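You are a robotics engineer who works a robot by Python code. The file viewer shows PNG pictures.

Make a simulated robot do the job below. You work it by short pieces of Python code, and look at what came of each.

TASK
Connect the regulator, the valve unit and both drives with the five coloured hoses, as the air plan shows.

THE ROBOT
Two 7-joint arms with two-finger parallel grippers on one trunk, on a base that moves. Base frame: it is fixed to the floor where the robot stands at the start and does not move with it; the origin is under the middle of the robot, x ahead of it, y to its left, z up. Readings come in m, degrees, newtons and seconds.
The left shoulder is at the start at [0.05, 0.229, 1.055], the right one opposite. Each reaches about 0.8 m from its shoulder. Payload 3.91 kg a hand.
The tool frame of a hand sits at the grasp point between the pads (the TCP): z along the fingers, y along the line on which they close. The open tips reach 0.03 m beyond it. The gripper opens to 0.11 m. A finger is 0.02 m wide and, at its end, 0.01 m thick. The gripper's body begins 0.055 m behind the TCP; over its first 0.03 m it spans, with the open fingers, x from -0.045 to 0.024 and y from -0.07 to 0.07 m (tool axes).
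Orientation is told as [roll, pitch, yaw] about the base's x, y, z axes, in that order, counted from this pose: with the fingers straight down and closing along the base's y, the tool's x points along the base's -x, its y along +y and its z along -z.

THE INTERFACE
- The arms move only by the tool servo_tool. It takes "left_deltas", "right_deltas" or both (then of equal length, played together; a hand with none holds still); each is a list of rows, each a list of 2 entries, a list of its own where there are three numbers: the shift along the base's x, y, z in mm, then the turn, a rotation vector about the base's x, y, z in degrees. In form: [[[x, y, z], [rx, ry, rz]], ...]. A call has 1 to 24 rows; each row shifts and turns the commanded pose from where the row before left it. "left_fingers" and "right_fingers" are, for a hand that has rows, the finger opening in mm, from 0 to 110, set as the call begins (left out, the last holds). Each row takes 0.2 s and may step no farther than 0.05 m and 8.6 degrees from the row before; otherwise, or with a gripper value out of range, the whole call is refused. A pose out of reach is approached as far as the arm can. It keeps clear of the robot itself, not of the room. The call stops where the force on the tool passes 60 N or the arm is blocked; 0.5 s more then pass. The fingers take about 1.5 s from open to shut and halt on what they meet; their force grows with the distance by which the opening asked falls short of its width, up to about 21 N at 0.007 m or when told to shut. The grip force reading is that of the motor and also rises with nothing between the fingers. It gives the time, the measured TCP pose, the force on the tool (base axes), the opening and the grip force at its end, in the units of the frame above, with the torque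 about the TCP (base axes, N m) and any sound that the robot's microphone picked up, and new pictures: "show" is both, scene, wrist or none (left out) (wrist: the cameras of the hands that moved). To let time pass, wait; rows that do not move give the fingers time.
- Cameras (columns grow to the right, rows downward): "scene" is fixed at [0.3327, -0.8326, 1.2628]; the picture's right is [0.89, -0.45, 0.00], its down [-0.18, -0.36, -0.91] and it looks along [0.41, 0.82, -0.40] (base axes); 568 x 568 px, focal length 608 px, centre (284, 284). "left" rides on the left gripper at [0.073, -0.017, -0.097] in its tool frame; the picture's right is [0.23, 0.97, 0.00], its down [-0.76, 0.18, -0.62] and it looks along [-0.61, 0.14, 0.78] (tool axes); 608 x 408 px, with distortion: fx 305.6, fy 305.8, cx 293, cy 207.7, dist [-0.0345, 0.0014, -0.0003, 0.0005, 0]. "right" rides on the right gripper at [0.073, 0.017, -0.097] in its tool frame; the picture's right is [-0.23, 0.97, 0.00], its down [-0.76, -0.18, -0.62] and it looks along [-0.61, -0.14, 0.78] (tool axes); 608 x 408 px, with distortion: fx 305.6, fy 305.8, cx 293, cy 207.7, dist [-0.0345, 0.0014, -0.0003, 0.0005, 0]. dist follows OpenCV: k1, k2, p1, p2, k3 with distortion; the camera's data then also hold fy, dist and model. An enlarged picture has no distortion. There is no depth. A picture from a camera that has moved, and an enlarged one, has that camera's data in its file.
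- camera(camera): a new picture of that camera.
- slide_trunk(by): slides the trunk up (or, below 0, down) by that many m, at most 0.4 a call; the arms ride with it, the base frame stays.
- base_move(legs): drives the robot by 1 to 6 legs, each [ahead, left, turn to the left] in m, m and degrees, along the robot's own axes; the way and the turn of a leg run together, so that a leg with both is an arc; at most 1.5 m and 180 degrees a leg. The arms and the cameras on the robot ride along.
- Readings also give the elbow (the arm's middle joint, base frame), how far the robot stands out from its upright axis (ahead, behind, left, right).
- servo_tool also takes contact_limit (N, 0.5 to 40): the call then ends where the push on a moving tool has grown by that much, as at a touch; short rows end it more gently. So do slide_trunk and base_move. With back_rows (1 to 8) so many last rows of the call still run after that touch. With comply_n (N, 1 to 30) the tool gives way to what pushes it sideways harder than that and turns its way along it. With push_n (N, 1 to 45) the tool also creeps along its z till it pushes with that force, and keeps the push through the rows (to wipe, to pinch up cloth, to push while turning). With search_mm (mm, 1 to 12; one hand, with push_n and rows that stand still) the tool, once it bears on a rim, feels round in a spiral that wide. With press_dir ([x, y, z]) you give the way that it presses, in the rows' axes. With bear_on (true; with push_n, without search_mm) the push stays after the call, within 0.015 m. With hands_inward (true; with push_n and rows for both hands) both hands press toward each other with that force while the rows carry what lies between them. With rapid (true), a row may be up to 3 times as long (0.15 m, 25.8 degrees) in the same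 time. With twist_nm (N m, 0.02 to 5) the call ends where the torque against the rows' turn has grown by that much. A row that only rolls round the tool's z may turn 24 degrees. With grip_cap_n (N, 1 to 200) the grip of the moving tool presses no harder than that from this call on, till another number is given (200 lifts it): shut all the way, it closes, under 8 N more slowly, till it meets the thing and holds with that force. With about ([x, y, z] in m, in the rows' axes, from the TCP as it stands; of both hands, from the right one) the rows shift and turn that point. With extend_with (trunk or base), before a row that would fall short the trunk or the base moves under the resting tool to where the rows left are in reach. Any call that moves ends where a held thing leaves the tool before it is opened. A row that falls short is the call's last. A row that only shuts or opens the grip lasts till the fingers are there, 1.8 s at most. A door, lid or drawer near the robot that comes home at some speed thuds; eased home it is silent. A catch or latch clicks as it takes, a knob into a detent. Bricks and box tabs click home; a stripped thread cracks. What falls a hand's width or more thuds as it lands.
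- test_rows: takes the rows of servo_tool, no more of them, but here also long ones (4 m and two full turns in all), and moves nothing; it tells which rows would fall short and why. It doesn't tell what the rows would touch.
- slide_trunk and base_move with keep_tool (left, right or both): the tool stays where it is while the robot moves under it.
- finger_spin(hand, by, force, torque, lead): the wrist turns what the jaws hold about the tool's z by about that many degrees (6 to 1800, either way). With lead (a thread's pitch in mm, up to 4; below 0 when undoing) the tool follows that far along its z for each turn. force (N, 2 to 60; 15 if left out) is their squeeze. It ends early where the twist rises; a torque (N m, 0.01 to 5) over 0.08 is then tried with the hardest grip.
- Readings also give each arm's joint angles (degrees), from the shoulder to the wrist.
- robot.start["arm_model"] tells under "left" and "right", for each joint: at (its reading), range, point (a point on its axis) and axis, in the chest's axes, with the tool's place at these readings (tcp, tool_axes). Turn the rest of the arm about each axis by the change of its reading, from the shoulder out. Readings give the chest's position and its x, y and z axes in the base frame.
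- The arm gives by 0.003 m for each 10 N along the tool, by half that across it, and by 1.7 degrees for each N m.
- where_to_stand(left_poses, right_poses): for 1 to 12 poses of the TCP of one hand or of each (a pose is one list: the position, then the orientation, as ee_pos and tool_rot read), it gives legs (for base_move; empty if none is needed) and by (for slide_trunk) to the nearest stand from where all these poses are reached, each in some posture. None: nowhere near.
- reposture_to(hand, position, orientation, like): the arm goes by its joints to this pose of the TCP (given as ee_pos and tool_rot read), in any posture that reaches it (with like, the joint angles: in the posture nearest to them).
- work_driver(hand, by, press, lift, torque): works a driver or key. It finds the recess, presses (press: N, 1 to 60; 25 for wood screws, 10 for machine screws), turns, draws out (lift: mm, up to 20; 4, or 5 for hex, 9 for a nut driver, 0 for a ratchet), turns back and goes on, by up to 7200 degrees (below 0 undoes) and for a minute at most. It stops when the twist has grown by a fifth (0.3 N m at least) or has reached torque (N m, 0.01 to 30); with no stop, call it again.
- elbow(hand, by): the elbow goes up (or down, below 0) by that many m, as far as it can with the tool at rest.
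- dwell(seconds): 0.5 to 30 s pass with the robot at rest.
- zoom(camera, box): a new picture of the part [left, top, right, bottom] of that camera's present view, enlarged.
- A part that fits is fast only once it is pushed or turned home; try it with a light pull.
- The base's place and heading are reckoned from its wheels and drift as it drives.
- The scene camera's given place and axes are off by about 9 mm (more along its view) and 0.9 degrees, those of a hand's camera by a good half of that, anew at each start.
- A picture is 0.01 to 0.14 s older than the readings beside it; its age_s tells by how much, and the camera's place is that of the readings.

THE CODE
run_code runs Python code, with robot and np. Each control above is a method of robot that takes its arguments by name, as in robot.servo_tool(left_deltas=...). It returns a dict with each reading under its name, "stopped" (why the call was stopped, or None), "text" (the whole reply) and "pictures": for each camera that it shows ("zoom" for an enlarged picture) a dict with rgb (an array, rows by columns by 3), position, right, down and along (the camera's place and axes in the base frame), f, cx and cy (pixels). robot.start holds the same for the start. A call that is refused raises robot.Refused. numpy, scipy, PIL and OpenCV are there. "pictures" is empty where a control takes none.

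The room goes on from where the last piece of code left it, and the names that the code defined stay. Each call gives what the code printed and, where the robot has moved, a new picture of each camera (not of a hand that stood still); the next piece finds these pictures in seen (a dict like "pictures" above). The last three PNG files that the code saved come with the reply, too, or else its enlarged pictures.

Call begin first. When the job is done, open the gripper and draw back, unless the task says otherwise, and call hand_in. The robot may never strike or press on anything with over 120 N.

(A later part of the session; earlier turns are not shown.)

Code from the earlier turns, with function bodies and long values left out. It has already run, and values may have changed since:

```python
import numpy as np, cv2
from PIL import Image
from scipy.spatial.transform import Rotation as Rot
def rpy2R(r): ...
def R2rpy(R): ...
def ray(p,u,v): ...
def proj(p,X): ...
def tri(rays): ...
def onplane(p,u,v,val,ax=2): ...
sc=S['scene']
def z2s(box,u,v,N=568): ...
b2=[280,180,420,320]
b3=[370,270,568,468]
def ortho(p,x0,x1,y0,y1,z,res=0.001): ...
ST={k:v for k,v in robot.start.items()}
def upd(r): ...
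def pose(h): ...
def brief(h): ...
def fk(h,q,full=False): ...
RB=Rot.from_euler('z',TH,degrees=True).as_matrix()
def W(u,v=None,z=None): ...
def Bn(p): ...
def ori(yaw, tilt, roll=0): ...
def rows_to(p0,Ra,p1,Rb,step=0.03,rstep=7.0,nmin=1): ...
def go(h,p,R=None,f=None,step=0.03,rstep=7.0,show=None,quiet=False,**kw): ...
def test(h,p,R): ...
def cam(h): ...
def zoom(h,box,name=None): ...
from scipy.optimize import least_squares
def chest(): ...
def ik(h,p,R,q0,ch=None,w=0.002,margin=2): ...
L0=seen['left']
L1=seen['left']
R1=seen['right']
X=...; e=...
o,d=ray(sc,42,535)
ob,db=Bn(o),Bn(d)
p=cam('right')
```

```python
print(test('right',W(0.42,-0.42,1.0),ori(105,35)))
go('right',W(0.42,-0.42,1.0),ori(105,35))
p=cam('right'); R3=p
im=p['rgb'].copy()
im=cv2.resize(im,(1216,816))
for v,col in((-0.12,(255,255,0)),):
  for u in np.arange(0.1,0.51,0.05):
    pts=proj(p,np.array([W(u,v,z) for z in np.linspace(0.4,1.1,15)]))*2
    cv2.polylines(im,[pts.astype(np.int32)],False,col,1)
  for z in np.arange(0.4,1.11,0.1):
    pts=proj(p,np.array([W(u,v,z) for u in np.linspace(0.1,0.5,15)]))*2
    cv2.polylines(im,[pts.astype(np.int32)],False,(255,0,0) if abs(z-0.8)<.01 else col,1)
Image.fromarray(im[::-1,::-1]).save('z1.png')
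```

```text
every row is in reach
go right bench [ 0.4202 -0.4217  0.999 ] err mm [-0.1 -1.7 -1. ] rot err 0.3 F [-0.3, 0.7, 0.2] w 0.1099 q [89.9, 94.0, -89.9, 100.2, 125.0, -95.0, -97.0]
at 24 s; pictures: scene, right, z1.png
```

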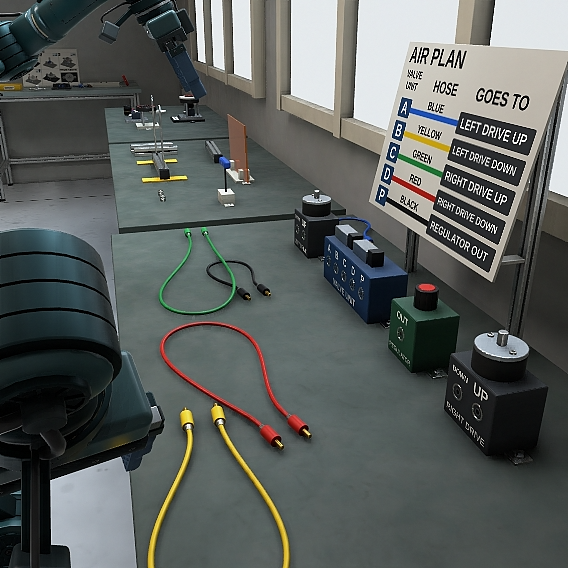

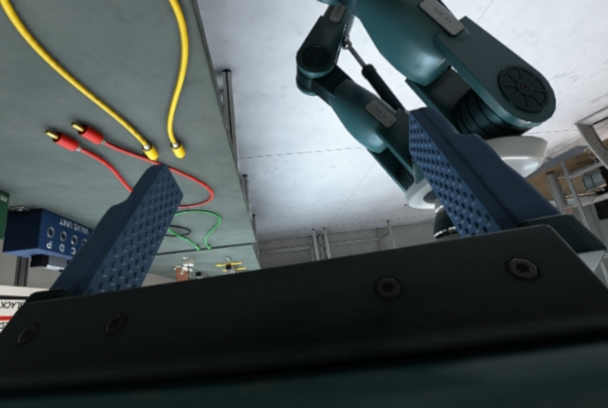

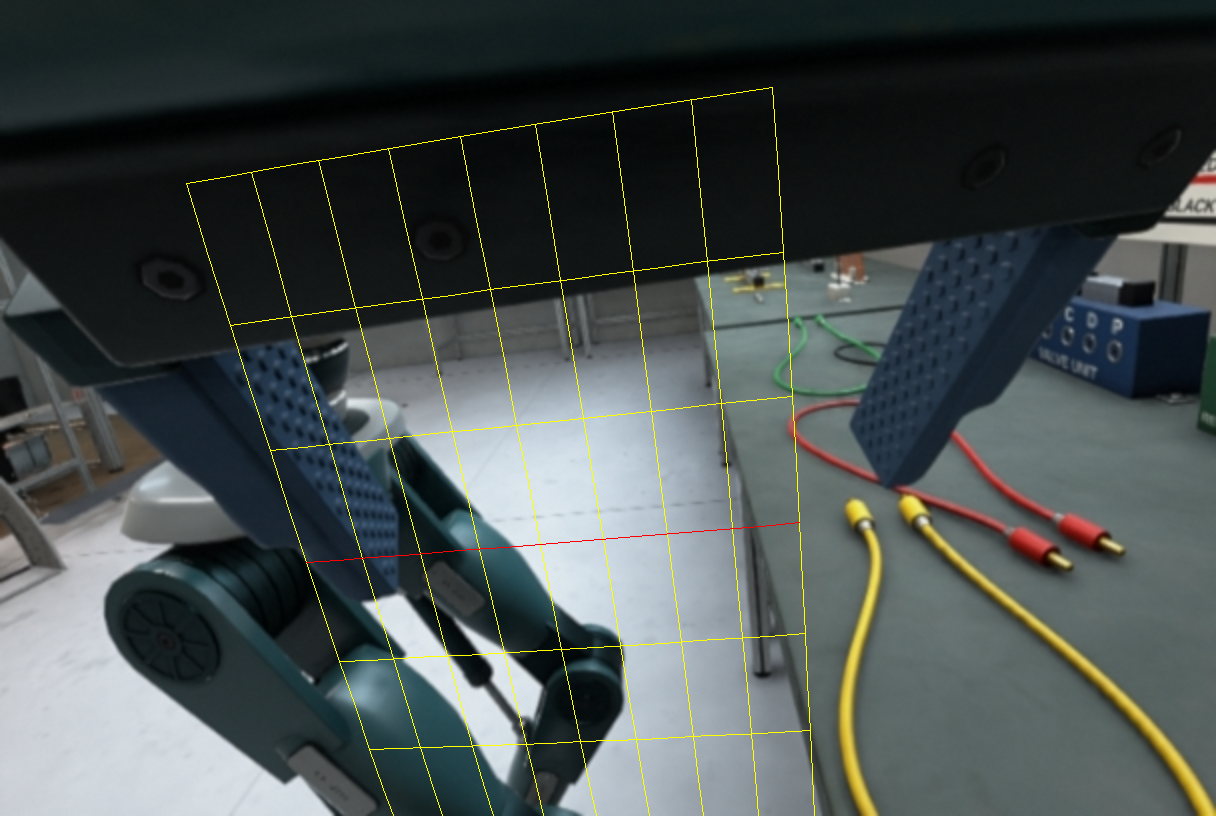

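```python
c,C=chest()
for q in([0,12,0,20,0,0,0],[-20,15,0,40,90,0,0],[-30,15,0,70,90,-40,0],[-40,20,0,100,90,-60,0],[-40,20,0,100,90,-60,-90]):
    P,T,pts,ax=fk('right',q,True); print(q,'tcp',P.round(2),'elbow',pts[3].round(2),'wrist',pts[5].round(2),'z',T[:,2].round(2),'x',T[:,0].round(2))
```

```text
[0, 12, 0, 20, 0, 0, 0] tcp [ 0.22 -0.39 -0.76] elbow [ 0.07 -0.29 -0.3 ] wrist [ 0.15 -0.35 -0.59] z [ 0.34 -0.2  -0.92] x [-0.94 -0.07 -0.33]
[-20, 15, 0, 40, 90, 0, 0] tcp [ 0.12 -0.41 -0.74] elbow [-0.03 -0.31 -0.29] wrist [ 0.05 -0.37 -0.57] z [ 0.35 -0.2  -0.92] x [-0.09  0.97 -0.24]
[-30, 15, 0, 70, 90, -40, 0] tcp [ 0.18 -0.24 -0.65] elbow [-0.08 -0.31 -0.27] wrist [ 0.1  -0.34 -0.51] z [ 0.41  0.55 -0.72] x [-0.52  0.8   0.31]
[-40, 20, 0, 100, 90, -60, 0] tcp [ 0.17 -0.16 -0.5 ] elbow [-0.12 -0.34 -0.24] wrist [ 0.13 -0.32 -0.4 ] z [ 0.24  0.84 -0.48] x [-0.85  0.42  0.31]
[-40, 20, 0, 100, 90, -60, -90] tcp [ 0.17 -0.16 -0.5 ] elbow [-0.12 -0.34 -0.24] wrist [ 0.13 -0.32 -0.4 ] z [ 0.24  0.84 -0.48] x [-0.46 -0.34 -0.82]
at 24 s; pictures: none, as the robot has not moved
```

```python
print(test('right',W(0.22,-0.48,0.92),ori(90,10)))
go('right',W(0.22,-0.48,0.92),ori(90,10))
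print(ST['right_elbow'], Bn(ST['right_elbow']))
print(test('right',W(0.15,-0.46,0.48),ori(90,0)))
```

```text
every row is in reach
go right bench [ 0.2193 -0.4802  0.9197] err mm [-0.8 -0.  -0.3] rot err 0.4 F [0.1, -0.6, 0.3] w 0.1099 q [85.4, 138.3, -97.7, 129.8, 95.5, -81.4, -100.3]
[-0.1521, -0.4279, 1.1639] [-0.0677 -0.4491  1.1639]
every row is in reach
at 26 s; pictures: scene, right
```

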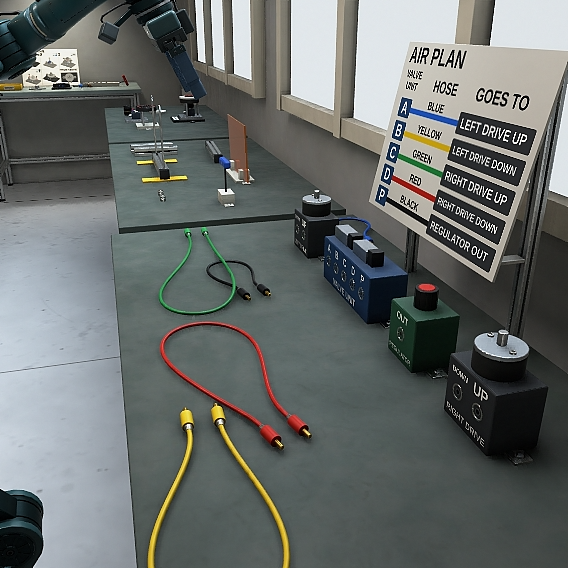

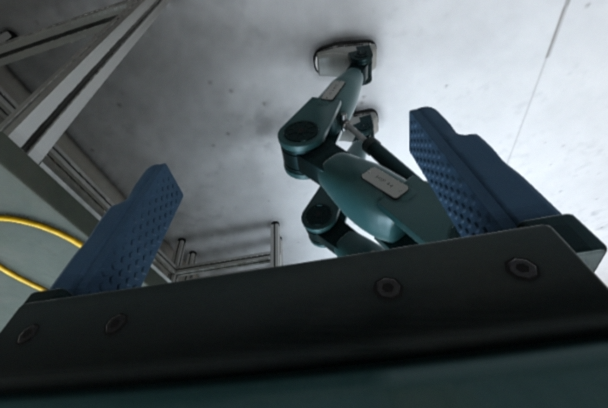

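```python
print(test('right',W(0.10,-0.48,0.70),ori(90,10)))
go('right',W(0.10,-0.48,0.70),ori(90,10))
go('left',W(0.55,0.25,1.12),ori(0,25))
r=upd(robot.base_move(legs=[[0.14,0,0]])); print(r['text'])
```

```text
every row is in reach
go right bench [ 0.1008 -0.4803  0.6998] err mm [ 0.7 -0.4 -0.2] rot err 0.3 F [-0.5, -0.3, 0.9] w 0.1099 q [96.5, 141.2, -146.7, 107.4, 75.0, -46.9, -118.0]
go left bench [0.5486 0.2497 1.1211] err mm [-1.4 -0.1  1.1] rot err 0.1 F [-0.8, 0.1, -0.1] w 0.1099 q [105.9, 60.7, -81.3, 117.8, 86.5, -92.8, 56.7]
time_s: 31.5
left_ee_pos: [0.7224, 0.1153, 1.1211]
left_tool_rot: [-0.1, -24.8, -11.1]
left_contact_force: [-0.1, -0.9, -1.1]
left_ft_torque: [-0.01, -0.05, 0.0]
left_gripper_width: 0.1099
left_grip_force: 0.1
left_joint angles: [106.0, 60.6, -81.3, 117.6, 86.7, -92.8, 56.5]
left_elbow: [0.5349, 0.3933, 1.2055]
right_ee_pos: [0.1423, -0.5158, 0.6998]
right_tool_rot: [-0.1, -9.8, 78.8]
right_contact_force: [0.4, 0.2, -0.1]
right_ft_torque: [-0.02, 0.04, -0.01]
right_gripper_width: 0.1099
right_grip_force: 0.2
right_joint angles: [96.5, 141.2, -146.6, 107.6, 74.8, -47.0, -117.7]
right_elbow: [-0.0282, -0.4313, 1.1114]
trunk travel left (down, up): [-0.376, 0.127]
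robot x, y, heading: [0.2327, -0.0455, -11.0]
stands out: [0.473, 0.295, 0.554, 0.598]
chest position: [0.2332, -0.0447, 1.1555]
chest axes: [[0.9815, -0.1917, -0.0003], [0.1917, 0.9815, 0.0], [0.0003, 0.0, 1.0]]
at 32 s; pictures: scene, right, left
```

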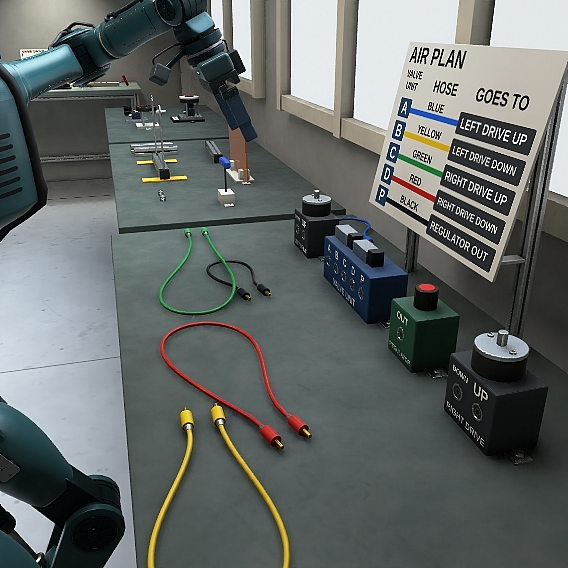

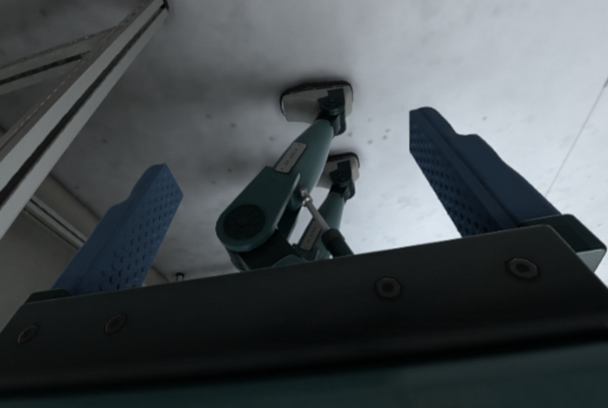

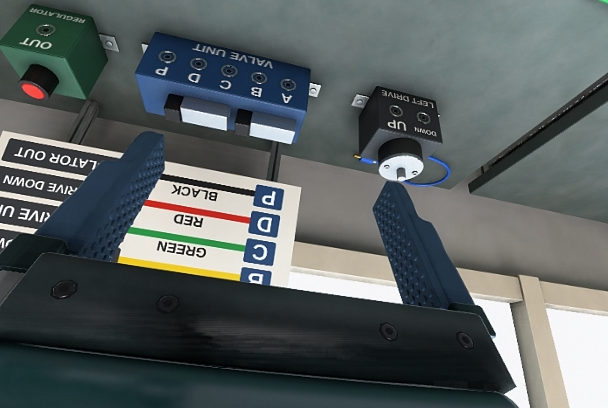

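```python
go('left',W(0.77,0.175,0.92),ori(0,25))
z=zoom('left',[200,60,400,194],'z1.png')
```

```text
go left bench [0.7708 0.1727 0.9221] err mm [ 0.4 -2.5  2.1] rot err 0.2 F [-0.2, 0.4, -0.1] w 0.1099 q [84.6, 42.4, -94.4, 102.5, 61.7, -71.6, 65.6]
at 34 s; pictures: scene, left, z1.png
```

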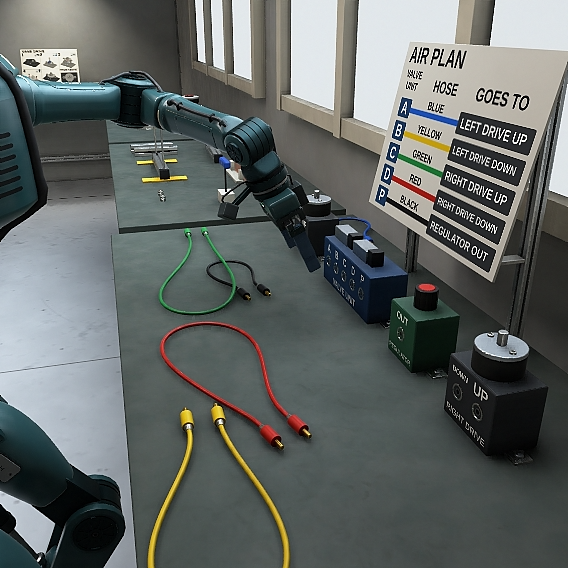

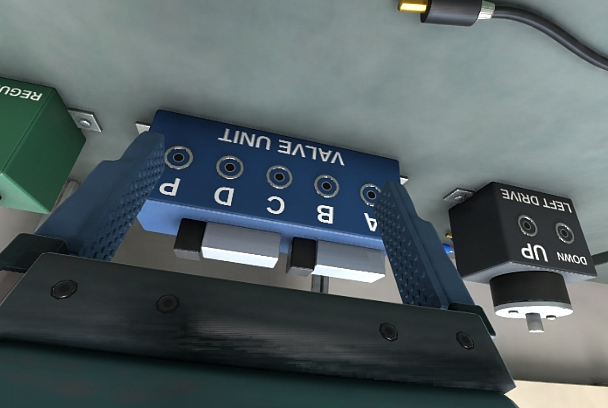

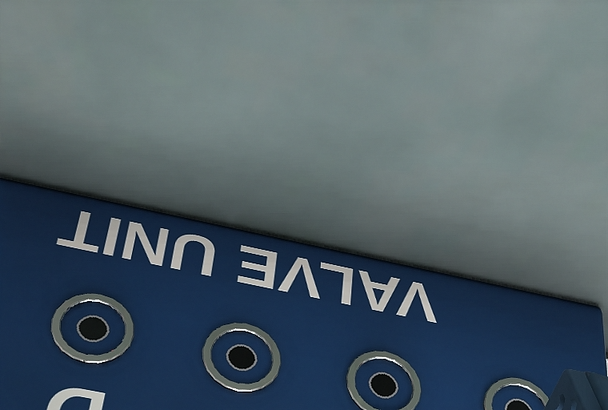

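```python
PORT={'A':[0.863,0.2534,0.844],'B':[0.863,0.2141,0.844],'C':[0.863,0.1743,0.844],'D':[0.863,0.1349,0.844],'P':[0.863,0.0962,0.844],'LD':[0.863,0.4524,0.844],'LU':[0.863,0.4107,0.844],'OUT':[0.863,-0.05,0.844],'RD':[0.863,-0.206,0.844],'RU':[0.863,-0.25,0.844]}
PORT={k:np.array(v) for k,v in PORT.items()}
def snap(h,full,X,half,minpx=20):
    uv=proj(full,X); d=(X-full['position'])@full['along']
    if d<=0: return None
    H,Wd=full['rgb'].shape[:2]
    hp=max(half*full['f']/d,minpx); hx=hp*Wd/H
    if not(0<uv[0]<Wd and 0<uv[1]<H): return None
    hx=min(hx,Wd/2); hp=min(hp,H/2)
    x=np.clip(uv[0],hx,Wd-hx); y=np.clip(uv[1],hp,H-hp)
    return zoom(h,[x-hx,y-hp,x+hx,y+hp])
def rectify(p,O,ex,ey,half,res):
    n=int(round(half/res)); g=np.arange(-n,n+1)*res
    A,B=np.meshgrid(g,g)
    P=O+A.reshape(-1,1)*ex+B.reshape(-1,1)*ey
    uv=(proj(p,P)-PIX).astype(np.float32)
    return cv2.remap(p['rgb'],uv[:,0].reshape(A.shape),uv[:,1].reshape(A.shape),cv2.INTER_LINEAR),n
PIX=0.5
EV=W(0,-1,0); EZ=W(0,0,-1)
full=cam('left'); ims=[]
for k in('P','D','C','B','LU','LD'):
    z=snap('left',full,W(PORT[k]),0.03)
    im,n=rectify(z,W(PORT[k]),EV,EZ,0.02,0.0001); ims.append(im)
Image.fromarray(np.vstack([np.hstack(ims[:3]),np.hstack(ims[3:])])).save('z1.png')
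print({a:b for a,b in z.items() if a!='rgb'})
```

```text
{'position': array([0.6819, 0.0261, 0.9782]), 'right': array([-0.0141,  0.9952, -0.0968]), 'down': array([0.4555, 0.0926, 0.8854]), 'along': array([ 0.8901, -0.0316, -0.4547]), 'f': 1727.7, 'cx': -1241.9, 'cy': 84.8, 'age_s': 0.016}
at 34 s; pictures: z1.png
```

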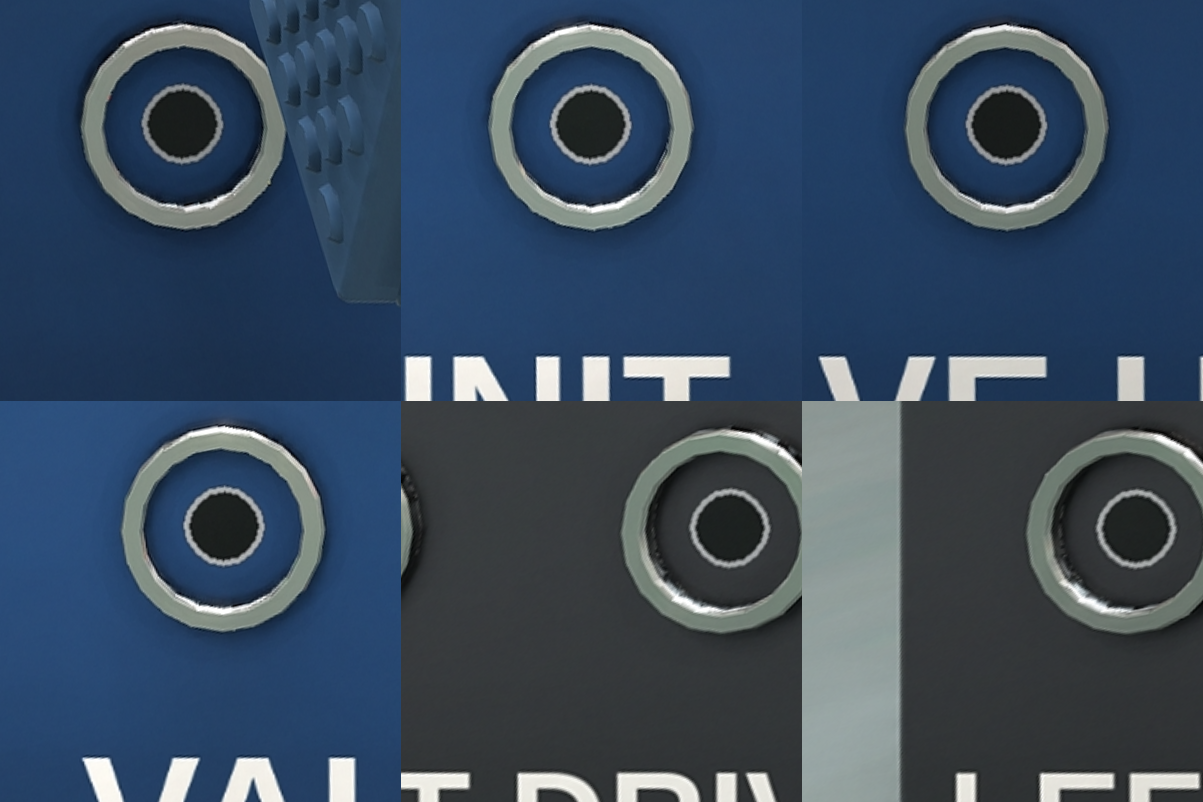

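```python
def ringT(r,res):
    n=int(0.0052/res); g=np.arange(-n,n+1)*res; A,B=np.meshgrid(g,g); d=np.hypot(A,B)
    T=np.where(d<r,0.0,0.25)+np.exp(-((d-r)/0.00035)**2)*0.9
    return T.astype(np.float32),n
def detect(z,X,half=0.022,res=0.0001):
    im,n=rectify(z,X,EV,EZ,half,res); g=cv2.cvtColor(im,cv2.COLOR_RGB2GRAY).astype(np.float32)
    best=None
    for r in(0.0035,0.00365,0.0038,0.00395):
        T,m=ringT(r,res); M=cv2.matchTemplate(g,T,cv2.TM_CCOEFF_NORMED)
        _,mx,_,loc=cv2.minMaxLoc(M)
        if best is None or mx>best[0]: best=(mx,loc[0]+m-n,loc[1]+m-n,r)
    mx,a,b,r=best
    Y=X+a*res*EV+b*res*EZ
    return mx,Y,r
def camkeep(z): return {k:z[k] for k in('position','right','down','along')}
def sight(h,names,half=0.03,thr=0.7):
    full=cam(h); out={}
    for k in names:
        X=W(PORT[k]); z=snap(h,full,X,half)
        if z is None: continue
        mx,Y,r=detect(z,X)
        if mx>thr:
            Rc=np.stack([z['right'],z['down'],z['along']],1); d=Rc.T@(Y-z['position'])
            out[k]=dict(o=np.array(z['position']),Rc=Rc,xy=d[:2]/d[2],s=mx,Y=Bn(Y),r=r)
    return out
OBS=[]
names=['A','B','C','D','P','LU','LD','OUT']
for (u,v,zz,yaw,t) in [(0.77,0.175,0.92,0,25),(0.80,0.175,0.89,0,20),(0.80,0.175,0.90,0,35),(0.78,0.12,0.90,30,20),(0.78,0.24,0.90,-30,20),(0.74,0.175,0.98,0,15),(0.68,0.175,0.90,0,30),(0.79,0.05,0.90,-10,20),(0.78,0.0,0.92,15,12),(0.78,0.33,0.92,-15,20),(0.79,0.42,0.90,0,20),(0.76,0.36,0.94,30,25)]:
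    go('left',W(u,v,zz),ori(yaw,t),quiet=True)
    upd(robot.dwell(seconds=0.6))
    o=sight('left',names); OBS.append(o)
    print(Bn(pose('left')[0]),{k:(round(v['s'],2),v['Y'][1:].round(4).tolist()) for k,v in o.items()})
```

```text
[0.771  0.177  0.9187] {'A': (0.96, [0.252, 0.8507]), 'B': (0.95, [0.214, 0.8506]), 'C': (0.95, [0.1758, 0.8506]), 'D': (0.95, [0.1376, 0.8506]), 'P': (0.94, [0.0993, 0.8506]), 'LU': (0.94, [0.4013, 0.8508]), 'LD': (0.93, [0.4426, 0.8509])}
[0.7982 0.1741 0.8915] {'B': (0.93, [0.2128, 0.8518]), 'C': (0.93, [0.1755, 0.8517]), 'D': (0.92, [0.1381, 0.8517]), 'LU': (0.94, [0.3959, 0.8519])}
[0.8012 0.1743 0.8988] {'B': (0.93, [0.2134, 0.8522]), 'C': (0.93, [0.1758, 0.8522]), 'D': (0.93, [0.138, 0.8522]), 'LU': (0.93, [0.3987, 0.852])}
[0.7801 0.1204 0.8986] {'A': (0.95, [0.2489, 0.8504]), 'B': (0.95, [0.2118, 0.8504]), 'C': (0.94, [0.1746, 0.8505]), 'D': (0.93, [0.1373, 0.8506]), 'P': (0.93, [0.0999, 0.8507])}
[0.7793 0.2421 0.9014] {'A': (0.94, [0.2523, 0.8465]), 'B': (0.94, [0.2136, 0.8464]), 'C': (0.94, [0.1747, 0.8464]), 'D': (0.95, [0.1358, 0.8464]), 'P': (0.94, [0.0968, 0.8464])}
[0.7396 0.1735 0.9813] {'A': (0.97, [0.2511, 0.852]), 'B': (0.96, [0.213, 0.8519]), 'C': (0.96, [0.1748, 0.8519]), 'D': (0.96, [0.1365, 0.8519]), 'P': (0.96, [0.0982, 0.8519]), 'LU': (0.95, [0.4011, 0.8521]), 'LD': (0.95, [0.4426, 0.8521]), 'OUT': (0.95, [-0.0461, 0.8518])}
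[0.6803 0.1755 0.8985] {'A': (0.95, [0.2521, 0.8479]), 'B': (0.95, [0.2135, 0.8479]), 'C': (0.95, [0.1748, 0.848]), 'D': (0.95, [0.136, 0.848]), 'P': (0.94, [0.0971, 0.8481]), 'LU': (0.96, [0.404, 0.8476]), 'LD': (0.96, [0.4461, 0.8476]), 'OUT': (0.93, [-0.0492, 0.8482])}
[0.7903 0.0495 0.9013] {'A': (0.92, [0.2427, 0.8506]), 'B': (0.93, [0.2052, 0.8506]), 'C': (0.93, [0.1676, 0.8506]), 'P': (0.93, [0.0922, 0.8506])}
[0.7802 0.0003 0.9183] {'D': (0.96, [0.1254, 0.8533]), 'P': (0.96, [0.0885, 0.8534]), 'LU': (0.85, [0.4193, 0.8527]), 'OUT': (0.94, [-0.0504, 0.8537])}
[0.7804 0.3309 0.922 ] {'A': (0.95, [0.257, 0.8491]), 'B': (0.93, [0.2186, 0.8491]), 'D': (0.95, [0.1415, 0.849]), 'P': (0.95, [0.1029, 0.849]), 'LU': (0.94, [0.4078, 0.8492]), 'LD': (0.94, [0.4495, 0.8492])}
[0.7886 0.4196 0.8991] {'A': (0.95, [0.2629, 0.8507]), 'LU': (0.92, [0.4131, 0.8504]), 'LD': (0.92, [0.4547, 0.8503])}
[0.7603 0.3601 0.9397] {'A': (0.94, [0.264, 0.8547]), 'LU': (0.93, [0.413, 0.8545]), 'LD': (0.93, [0.4543, 0.8544])}
at 57 s; pictures: scene, left, 162_zoom.png, 163_zoom.png, 164_zoom.png
```

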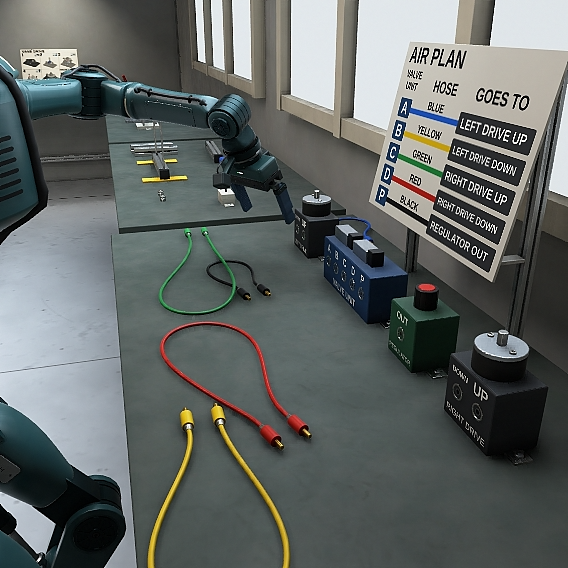

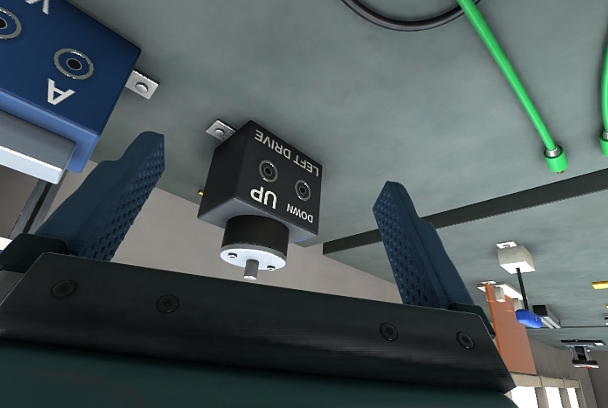

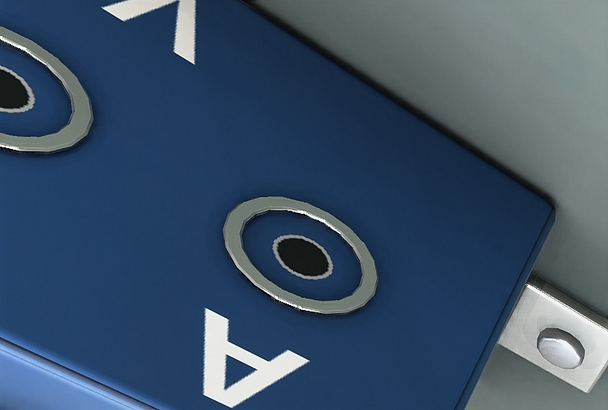

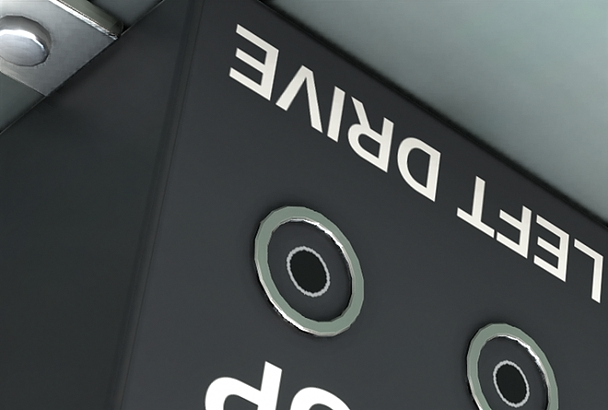

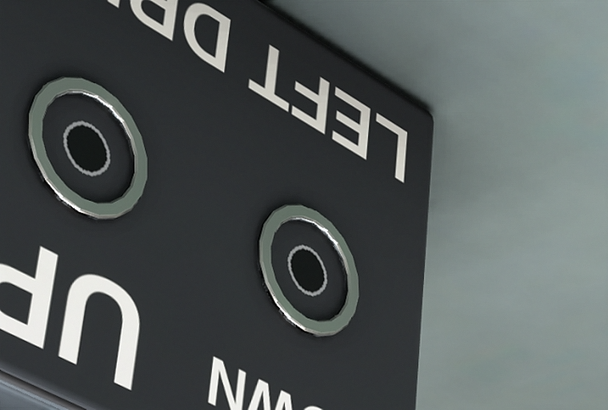

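```python
OBS[8].pop('LU',None)
def ba(OBS,names,pv=True):
    nv=len(OBS)
    def f(x,raw=False):
        dt=x[:3]*1e-3; dR=Rot.from_rotvec(np.radians(x[3:6])).as_matrix()
        P=x[6:6+3*len(names)].reshape(-1,3)*1e-3; V=x[6+3*len(names):].reshape(-1,6)
        res=[]
        for j,o in enumerate(OBS):
            dRv=Rot.from_rotvec(np.radians(V[j,3:])).as_matrix()
            for k,v in o.items():
                X=W(PORT[k]+P[names.index(k)])
                c=(dRv@v['Rc']@dR).T@(X-(v['o']+V[j,:3]*1e-3+v['Rc']@dt))
                res+=list((c[:2]-v['xy']*c[2])*1e3/0.08)
        if raw: return np.array(res)*0.08
        return np.r_[res,x[:3]/5,x[3:6]/0.5,(V[:,:3]/0.4).ravel(),(V[:,3:]/0.08).ravel()]
    s=least_squares(f,np.zeros(6+3*len(names)+6*nv))
    cov=np.linalg.inv(s.jac.T@s.jac)
    return s.x,np.sqrt(np.diag(cov)),f(s.x,True)
x,sd,res=ba(OBS,names)
print('cam',x[:6],sd[:6]); print('rms',res.std(),abs(res).max())
for i,k in enumerate(names): print(k,PORT[k]+x[6+3*i:9+3*i]*1e-3,sd[6+3*i:9+3*i])
print(x[6+3*len(names):].reshape(-1,6).round(2))
```

```text
cam [ 6.2014 -7.3086 -8.4389 -0.3305  0.5551 -0.0169] [0.5609 1.1784 0.8331 0.0924 0.0894 0.0736]
rms 0.02155189398617525 0.07203778599755573
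A [0.8616 0.2624 0.8424] [0.5372 0.5623 1.3273]
B [0.8618 0.2224 0.8423] [0.5094 0.5741 1.3227]
C [0.862  0.1824 0.8422] [0.5011 0.5771 1.3223]
D [0.8622 0.1424 0.8421] [0.5124 0.5739 1.3239]
P [0.8625 0.1023 0.842 ] [0.5355 0.5687 1.3337]
LU [0.8609 0.4202 0.8427] [0.7789 0.567  1.396 ]
LD [0.8607 0.464  0.8428] [0.8858 0.627  1.4327]
OUT [ 0.8632 -0.0481  0.8416] [0.7325 0.5869 1.4295]
[[ 0.59 -0.36 -0.11 -0.06 -0.03  0.01]
 [-0.65 -0.04 -0.39 -0.05  0.11  0.06]
 [-0.62 -0.   -0.29  0.1   0.06 -0.04]
 [ 0.25 -0.2   0.7  -0.01 -0.11 -0.  ]
 [ 0.26 -0.18  0.58  0.   -0.1  -0.03]
 [ 0.4   0.21 -0.23 -0.11  0.    0.01]
 [ 0.5  -0.1   0.12  0.04 -0.07  0.01]
 [-0.08 -0.08 -0.29 -0.02  0.05 -0.02]
 [-0.44  0.16 -0.11  0.02  0.06  0.05]
 [-0.41  0.21  0.75 -0.01 -0.06  0.02]
 [ 0.2   0.29 -0.12  0.05 -0.01  0.03]
 [ 0.01  0.1  -0.63  0.02  0.09 -0.03]]
at 57 s; pictures: none, as the robot has not moved
```

```python
CAL={'left':(x[:3]*1e-3,Rot.from_rotvec(np.radians(x[3:6])).as_matrix())}
for i,k in enumerate(names): PORT[k]=PORT[k]+x[6+3*i:9+3*i]*1e-3
def corr(h,p):
    if h not in CAL or p.get('corr'): return p
    dt,dR=CAL[h]; Rc=np.stack([p['right'],p['down'],p['along']],1); q=dict(p)
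    q['position']=np.array(p['position'])+Rc@dt; R=Rc@dR
    q['right'],q['down'],q['along']=R[:,0],R[:,1],R[:,2]; q['corr']=True
    return q
def cam(h): return corr(h,robot.camera(camera=h)['pictures'][h])
def zoom(h,box,name=None):
    p=corr(h,robot.zoom(camera=h,box=[int(round(x)) for x in box])['pictures']['zoom'])
    if name: Image.fromarray(p['rgb']).save(name)
    return p
def poly(im,p,pts,col,s=1,closed=False):
    uv=(np.atleast_2d(proj(p,np.array(pts)))*s-0.5)
    cv2.polylines(im,[(uv*16).astype(np.int32)],closed,col,1,cv2.LINE_AA,4)
go('left',W(0.70,0.30,0.95),ori(0,20),f=30)
upd(robot.dwell(seconds=1.0)); brief('left')
z=zoom('left',[170,80,390,228]); im=cv2.resize(z['rgb'],None,fx=2,fy=2); P,R=pose('left'); w=ST['left_gripper_width']/2
for s in(-1,1):
    poly(im,z,[P+R@np.array(a) for a in[(0.01,s*w,-0.02),(0.01,s*w,0.03),(-0.01,s*w,0.03),(-0.01,s*w,-0.02)]],(255,255,0),2)
    poly(im,z,[P+R@np.array(a) for a in[(0.01,s*w,0.03),(0.01,s*(w+0.01),0.03),(0.01,s*(w+.01),0.0)]],(255,0,0),2)
Image.fromarray(im[::-1,::-1]).save('z1.png')
full=cam('scene'); z=snap('scene',full,P,0.08); im=cv2.resize(z['rgb'],None,fx=1.5,fy=1.5); Image.fromarray(im).save('z2.png')
```

```text
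go left bench [0.7002 0.2995 0.9502] err mm [ 0.1 -0.5  0.2] rot err 0.4 F [0.2, -0.4, -0.1] w 0.03 q [86.3, 68.1, -90.8, 116.4, 71.4, -74.0, 50.8]
left pos [0.7447 0.1607 0.9502] rot [0.2, -20.0, -11.2] F [-0.3, -0.3, 0.7] T [-0.03, -0.02, -0.02] w 0.03 g 0.0 q [86.3, 68.1, -90.8, 116.3, 71.4, -73.9, 50.8] stop None
at 60 s; pictures: scene, left, z1.png, z2.png
```

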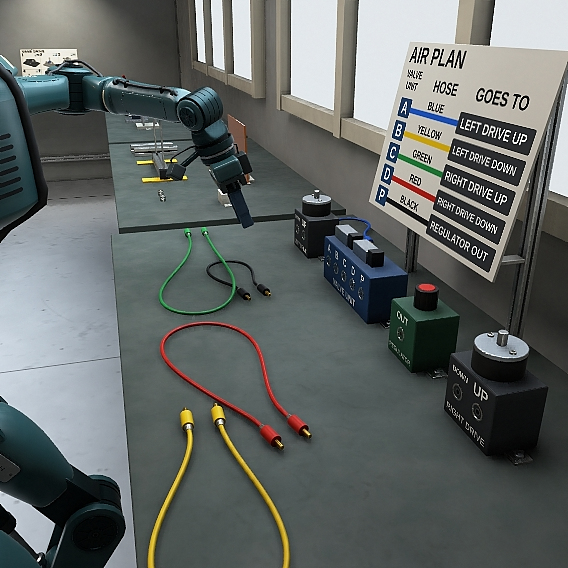

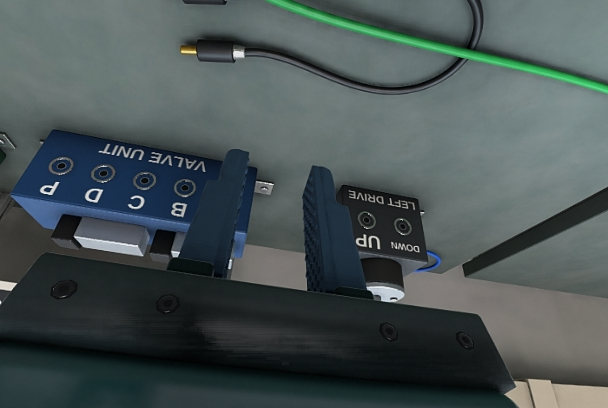

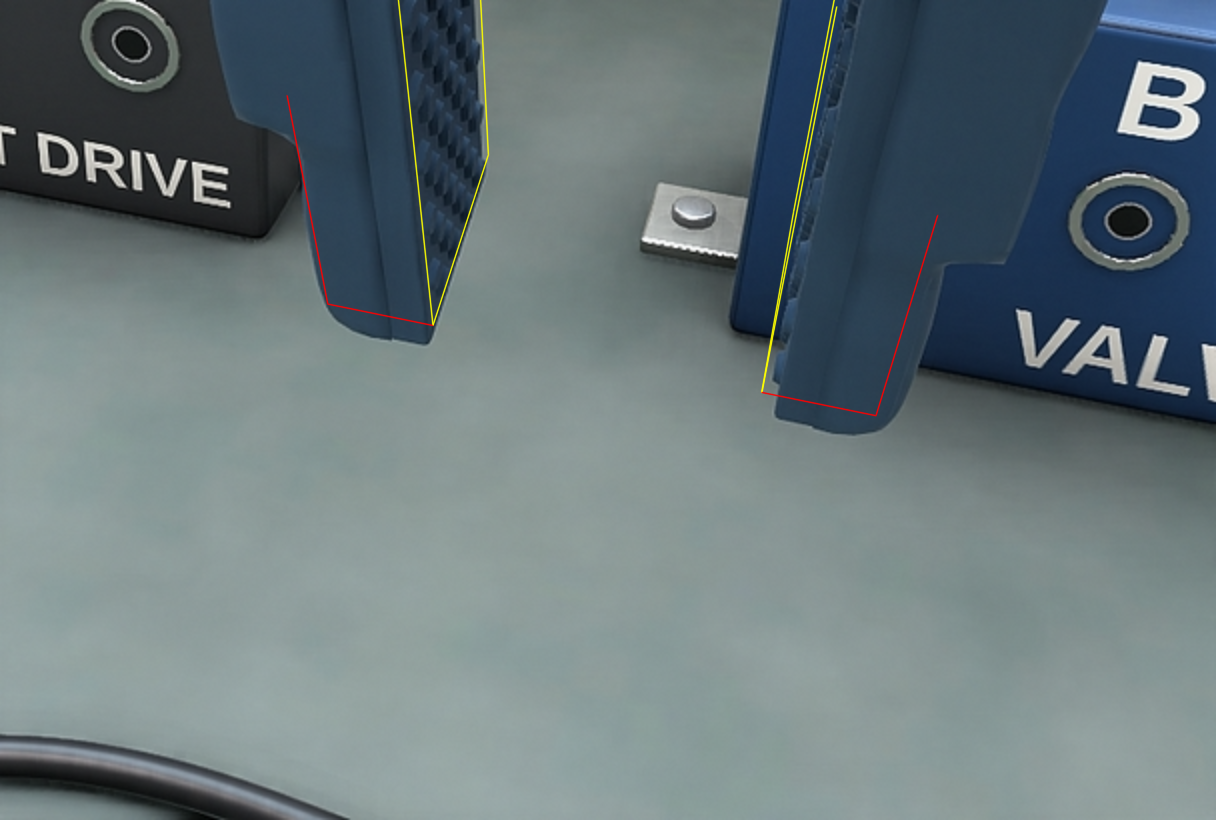

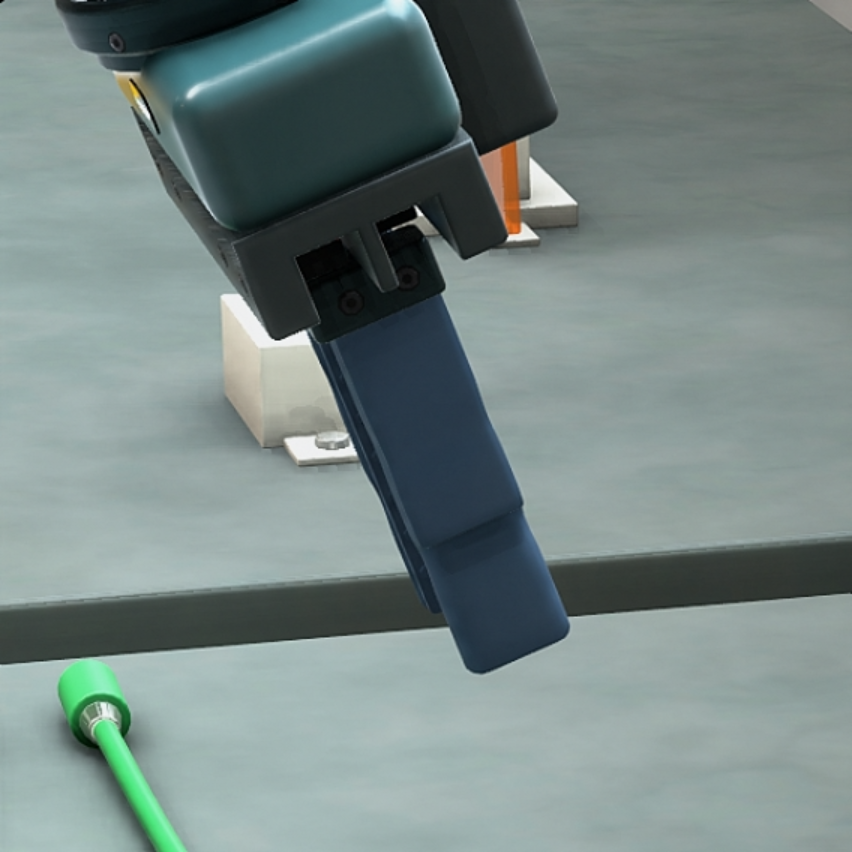

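```python
go('left',W(0.78,0.16,0.90),ori(0,15),f=30)
go('left',W(0.78,0.16,0.842),ori(0,15))
r=upd(robot.servo_tool(left_deltas=[[[0,0,-1.0],[0,0,0]]]*20,contact_limit=3)); brief('left')
r=upd(robot.dwell(seconds=0.6)); brief('left')
P,R=pose('left'); print('lowest nominal corner',(P+R@np.array([0.01,0,0.03]))[2])
go('left',W(0.78,0.16,0.90),ori(0,15))
go('left',W(0.715,0.22,0.90),ori(-80,0),f=60)
upd(robot.dwell(seconds=0.6))
def top(h,Xb,half=0.05,zz=None,name='z1.png',res=0.0001,marks=(),grid=0.01,full=None):
    full=full or cam(h); X=W(Xb); z=snap(h,full,X,half*1.1)
    im,n=rectify(z,X,W(0,-1,0),W(-1,0,0),half,res)
    im=im.copy()
    for a in np.arange(np.ceil((Xb[0]-half)/grid)*grid,Xb[0]+half,grid):
        v=int(round(n-(a-Xb[0])/res)); cv2.line(im,(0,v),(14,v),(255,255,0),1); cv2.putText(im,'%.3f'%a,(16,v+4),0,0.4,(255,255,0),1)
    for b in np.arange(np.ceil((Xb[1]-half)/grid)*grid,Xb[1]+half,grid):
        u=int(round(n-(b-Xb[1])/res)); cv2.line(im,(u,0),(u,14),(255,255,0),1); cv2.putText(im,'%.3f'%b,(u-18,26),0,0.4,(255,255,0),1)
    if name: Image.fromarray(im).save(name)
    return im,z
im,zk=top('left',np.array([0.715,0.24,0.808]))
```

```text
go left bench [0.7814 0.1591 0.9008] err mm [ 1.2 -1.1  0.8] rot err 0.3 F [0.3, -0.5, 0.0] w 0.03 q [82.5, 35.8, -92.2, 91.1, 71.3, -75.5, 58.2]
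go left bench [0.7802 0.1604 0.8413] err mm [ 0.3  0.4 -0.7] rot err 0.1 F [-0.8, 0.4, -0.3] w 0.03 q [78.1, 34.5, -95.9, 88.1, 67.5, -69.0, 59.0]
left pos [0.7943 0.009  0.8314] rot [0.1, -14.9, -11.0] F [-0.2, -0.7, 1.3] T [0.03, -0.02, 0.03] w 0.03 g 0.1 q [77.0, 34.3, -96.1, 87.5, 66.5, -68.1, 59.1] stop stopped in row 13 (left hand): the force on the tool changed by as much as was asked; the commanded pose now lies on the row's line, as far along as the tool got
left pos [0.7944 0.009  0.8314] rot [0.0, -14.9, -11.0] F [-0.6, -0.2, 0.2] T [-0.01, 0.01, 0.0] w 0.03 g 0.0 q [77.0, 34.3, -96.1, 87.5, 66.6, -68.1, 59.1] stop None
lowest nominal corner 0.7998373896888131
go left bench [0.781  0.1599 0.9002] err mm [ 1.  -0.3  0.2] rot err 0.4 F [0.3, 0.1, 0.4] w 0.03 q [82.6, 36.4, -92.0, 91.7, 70.9, -75.3, 58.3]
go left bench [0.715  0.2188 0.8995] err mm [-0.2 -1.1 -0.5] rot err 0.2 F [1.2, -0.1, 0.3] w 0.0602 q [84.8, 46.5, -94.9, 97.5, 85.1, -82.0, -28.2]
at 71 s; pictures: scene, left, z1.png
```

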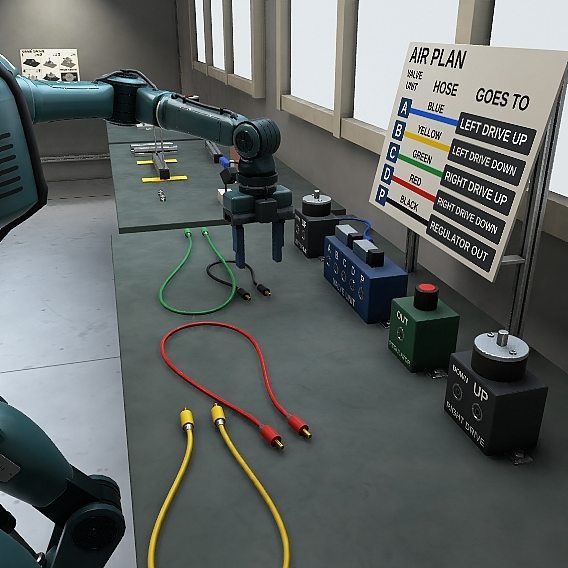

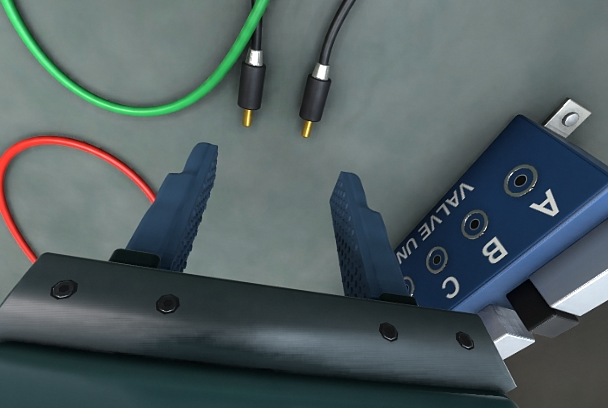

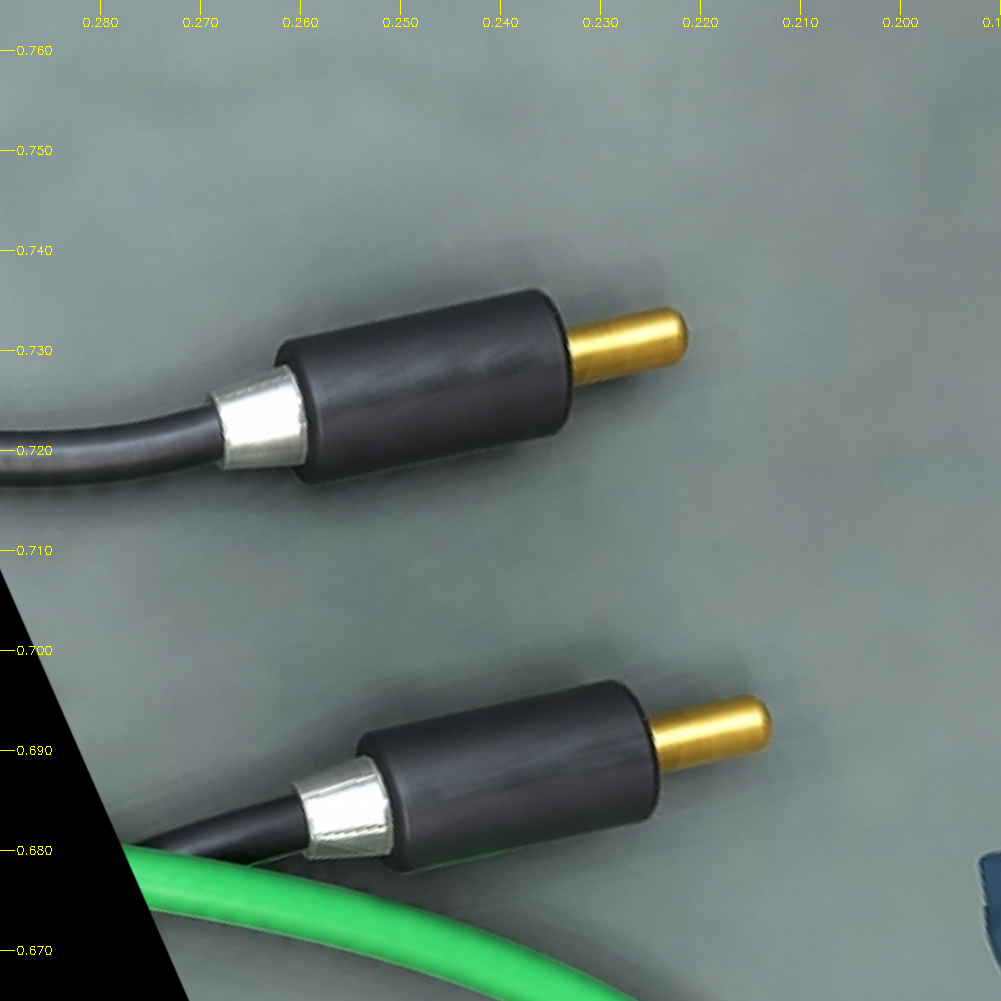

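```python
def overview(p,u0,u1,v0,v1,z=0.803,res=0.0006,name='o.png',grid=0.05):
    us=np.arange(u1,u0,-res); vs=np.arange(v1,v0,-res)
    U,V=np.meshgrid(us,vs,indexing='ij')
    P=np.stack([U.ravel(),V.ravel(),np.full(U.size,z)],1)@RB.T
    uv=(proj(p,P)-0.5).astype(np.float32)
    c=P-p['position']; dz=c@p['along']; bad=(dz<=0)|(np.linalg.norm(c,axis=1)>1.7*np.abs(dz)); uv[bad]=-1
    im=cv2.remap(p['rgb'],uv[:,0].reshape(U.shape),uv[:,1].reshape(U.shape),cv2.INTER_CUBIC); ov=im.copy()
    for a in np.arange(np.ceil(u0/grid)*grid,u1,grid):
        y=int(round((u1-a)/res)); cv2.line(ov,(0,y),(im.shape[1],y),(255,255,255),1)
    for b in np.arange(np.ceil(v0/grid)*grid,v1,grid):
        xx=int(round((v1-b)/res)); cv2.line(ov,(xx,0),(xx,im.shape[0]),(255,255,255),1)
    im=cv2.addWeighted(im,0.7,ov,0.3,0)
    for a in np.arange(np.ceil(u0/grid)*grid,u1,grid): cv2.putText(im,'%.2f'%a,(2,int((u1-a)/res)-3),0,0.45,(255,255,0),1)
    for b in np.arange(np.ceil(v0/grid)*grid,v1,grid): cv2.putText(im,'%.2f'%b,(int((v1-b)/res)+2,12),0,0.45,(255,255,0),1)
    if name: Image.fromarray(im).save(name)
    return im
go('left',W(0.60,0.38,1.02),ori(0,0),f=110)
upd(robot.dwell(seconds=0.5))
_=overview(cam('left'),0.45,0.9,0.05,0.72)
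```

```text
go left bench [0.5994 0.3812 1.02  ] err mm [-0.4  1.3 -0. ] rot err 0.4 F [-0.1, -0.4, -0.4] w 0.1098 q [93.6, 83.2, -83.6, 118.0, 94.7, -98.5, 35.2]
at 74 s; pictures: scene, left, o.png
```

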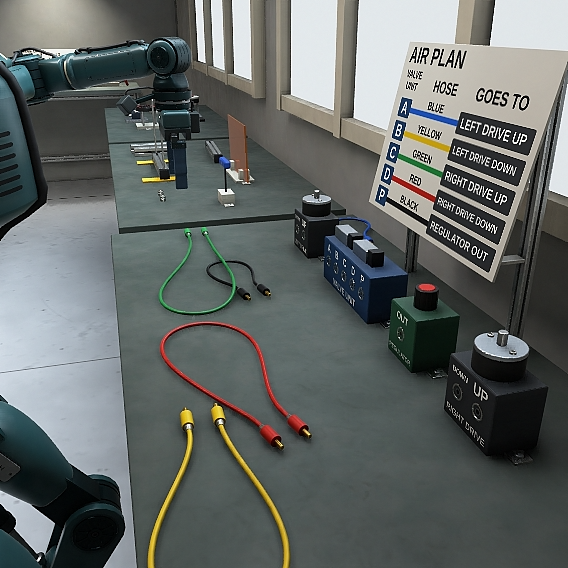

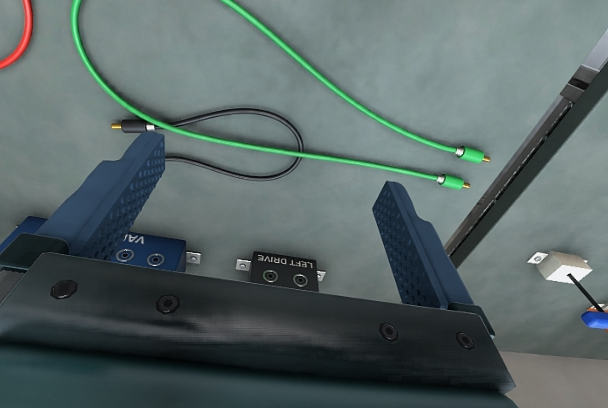

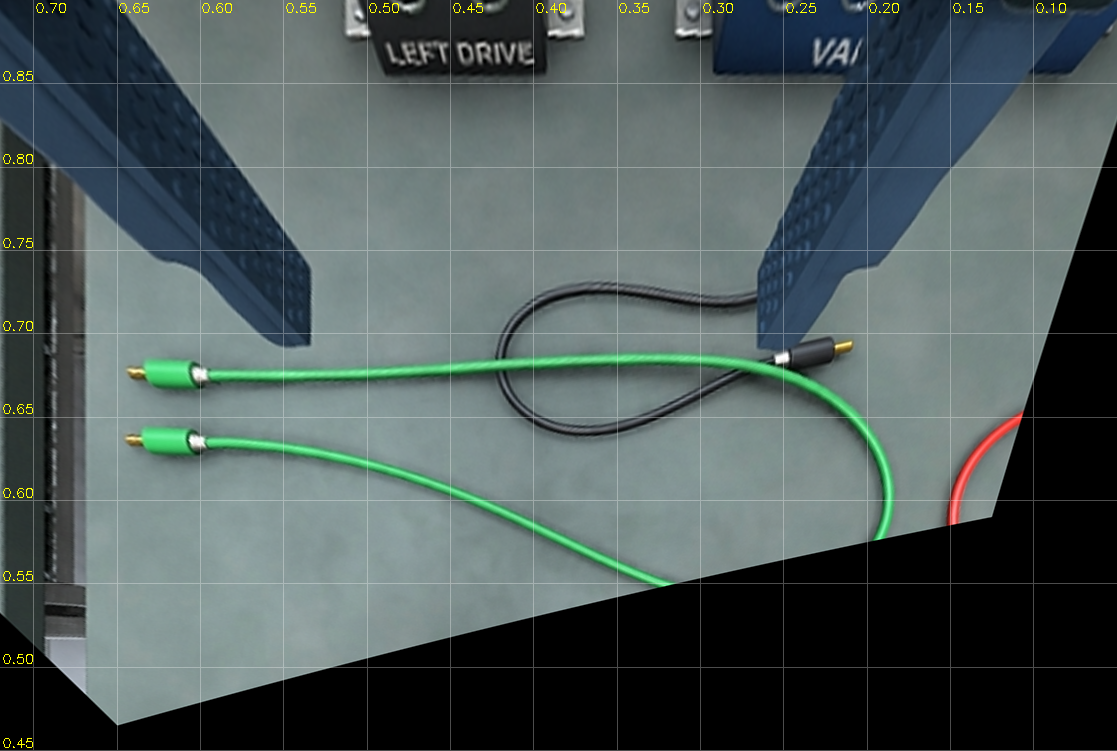

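```python
def fing(h,f,n=3,**kw):
    r=upd(robot.servo_tool(**{h+'_deltas':[[[0,0,0],[0,0,0]]]*n,h+'_fingers':f},**kw)); return r
def settle(h,p,R,tol=0.0006,n=3,**kw):
    for i in range(n):
        upd(robot.dwell(seconds=0.5))
        P,Q=pose(h)
        if np.linalg.norm(P-p)<tol and np.degrees(Rot.from_matrix(Q@R.T).magnitude())<0.35: break
        go(h,p,R,quiet=True,**kw)
    P,Q=pose(h); print('settled',Bn(P),'err',(Bn(P-p)*1000).round(1),'rot',np.degrees(Rot.from_matrix(Q@R.T).magnitude()).round(2),'F',ST[h+'_contact_force'])
R=ori(-90,5)
go('left',W(0.683,0.355,0.88),R,f=30)
settle('left',W(0.683,0.355,0.86),R)
go('left',W(0.683,0.355,0.8335),R,contact_limit=5)
fing('left',0,grip_cap_n=10); brief('left')
go('left',W(0.683,0.355,0.855),R,step=0.01)
```

```text
go left bench [0.6833 0.3546 0.881 ] err mm [ 0.2 -0.5  1. ] rot err 0.2 F [-0.1, 0.0, 0.3] w 0.0306 q [81.0, 67.6, -93.9, 98.5, 88.9, -75.9, -59.3]
settled [0.6825 0.3549 0.8592] err [-0.5 -0.1 -0.8] rot 0.63 F [-0.7, 0.4, 0.3]
go left bench [0.6848 0.3544 0.8335] err mm [ 1.6 -1.  -0. ] rot err 0.3 F [-0.3, -0.1, 0.4] w 0.0306 q [75.6, 65.4, -95.1, 95.3, 86.3, -69.9, -59.7]
left pos [0.7398 0.2172 0.8334] rot [0.1, -4.8, -100.8] F [0.7, -1.1, 0.6] T [0.03, 0.0, -0.02] w 0.0054 g 10.9 q [75.5, 65.4, -95.1, 95.3, 86.3, -69.9, -59.7] stop None
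go left bench [0.6815 0.3556 0.856 ] err mm [-1.4  0.8  1. ] rot err 0.3 F [0.5, -0.6, -0.7] w 0.0054 q [77.3, 66.9, -93.6, 97.0, 87.7, -72.8, -59.8]
at 85 s; pictures: scene, left
```

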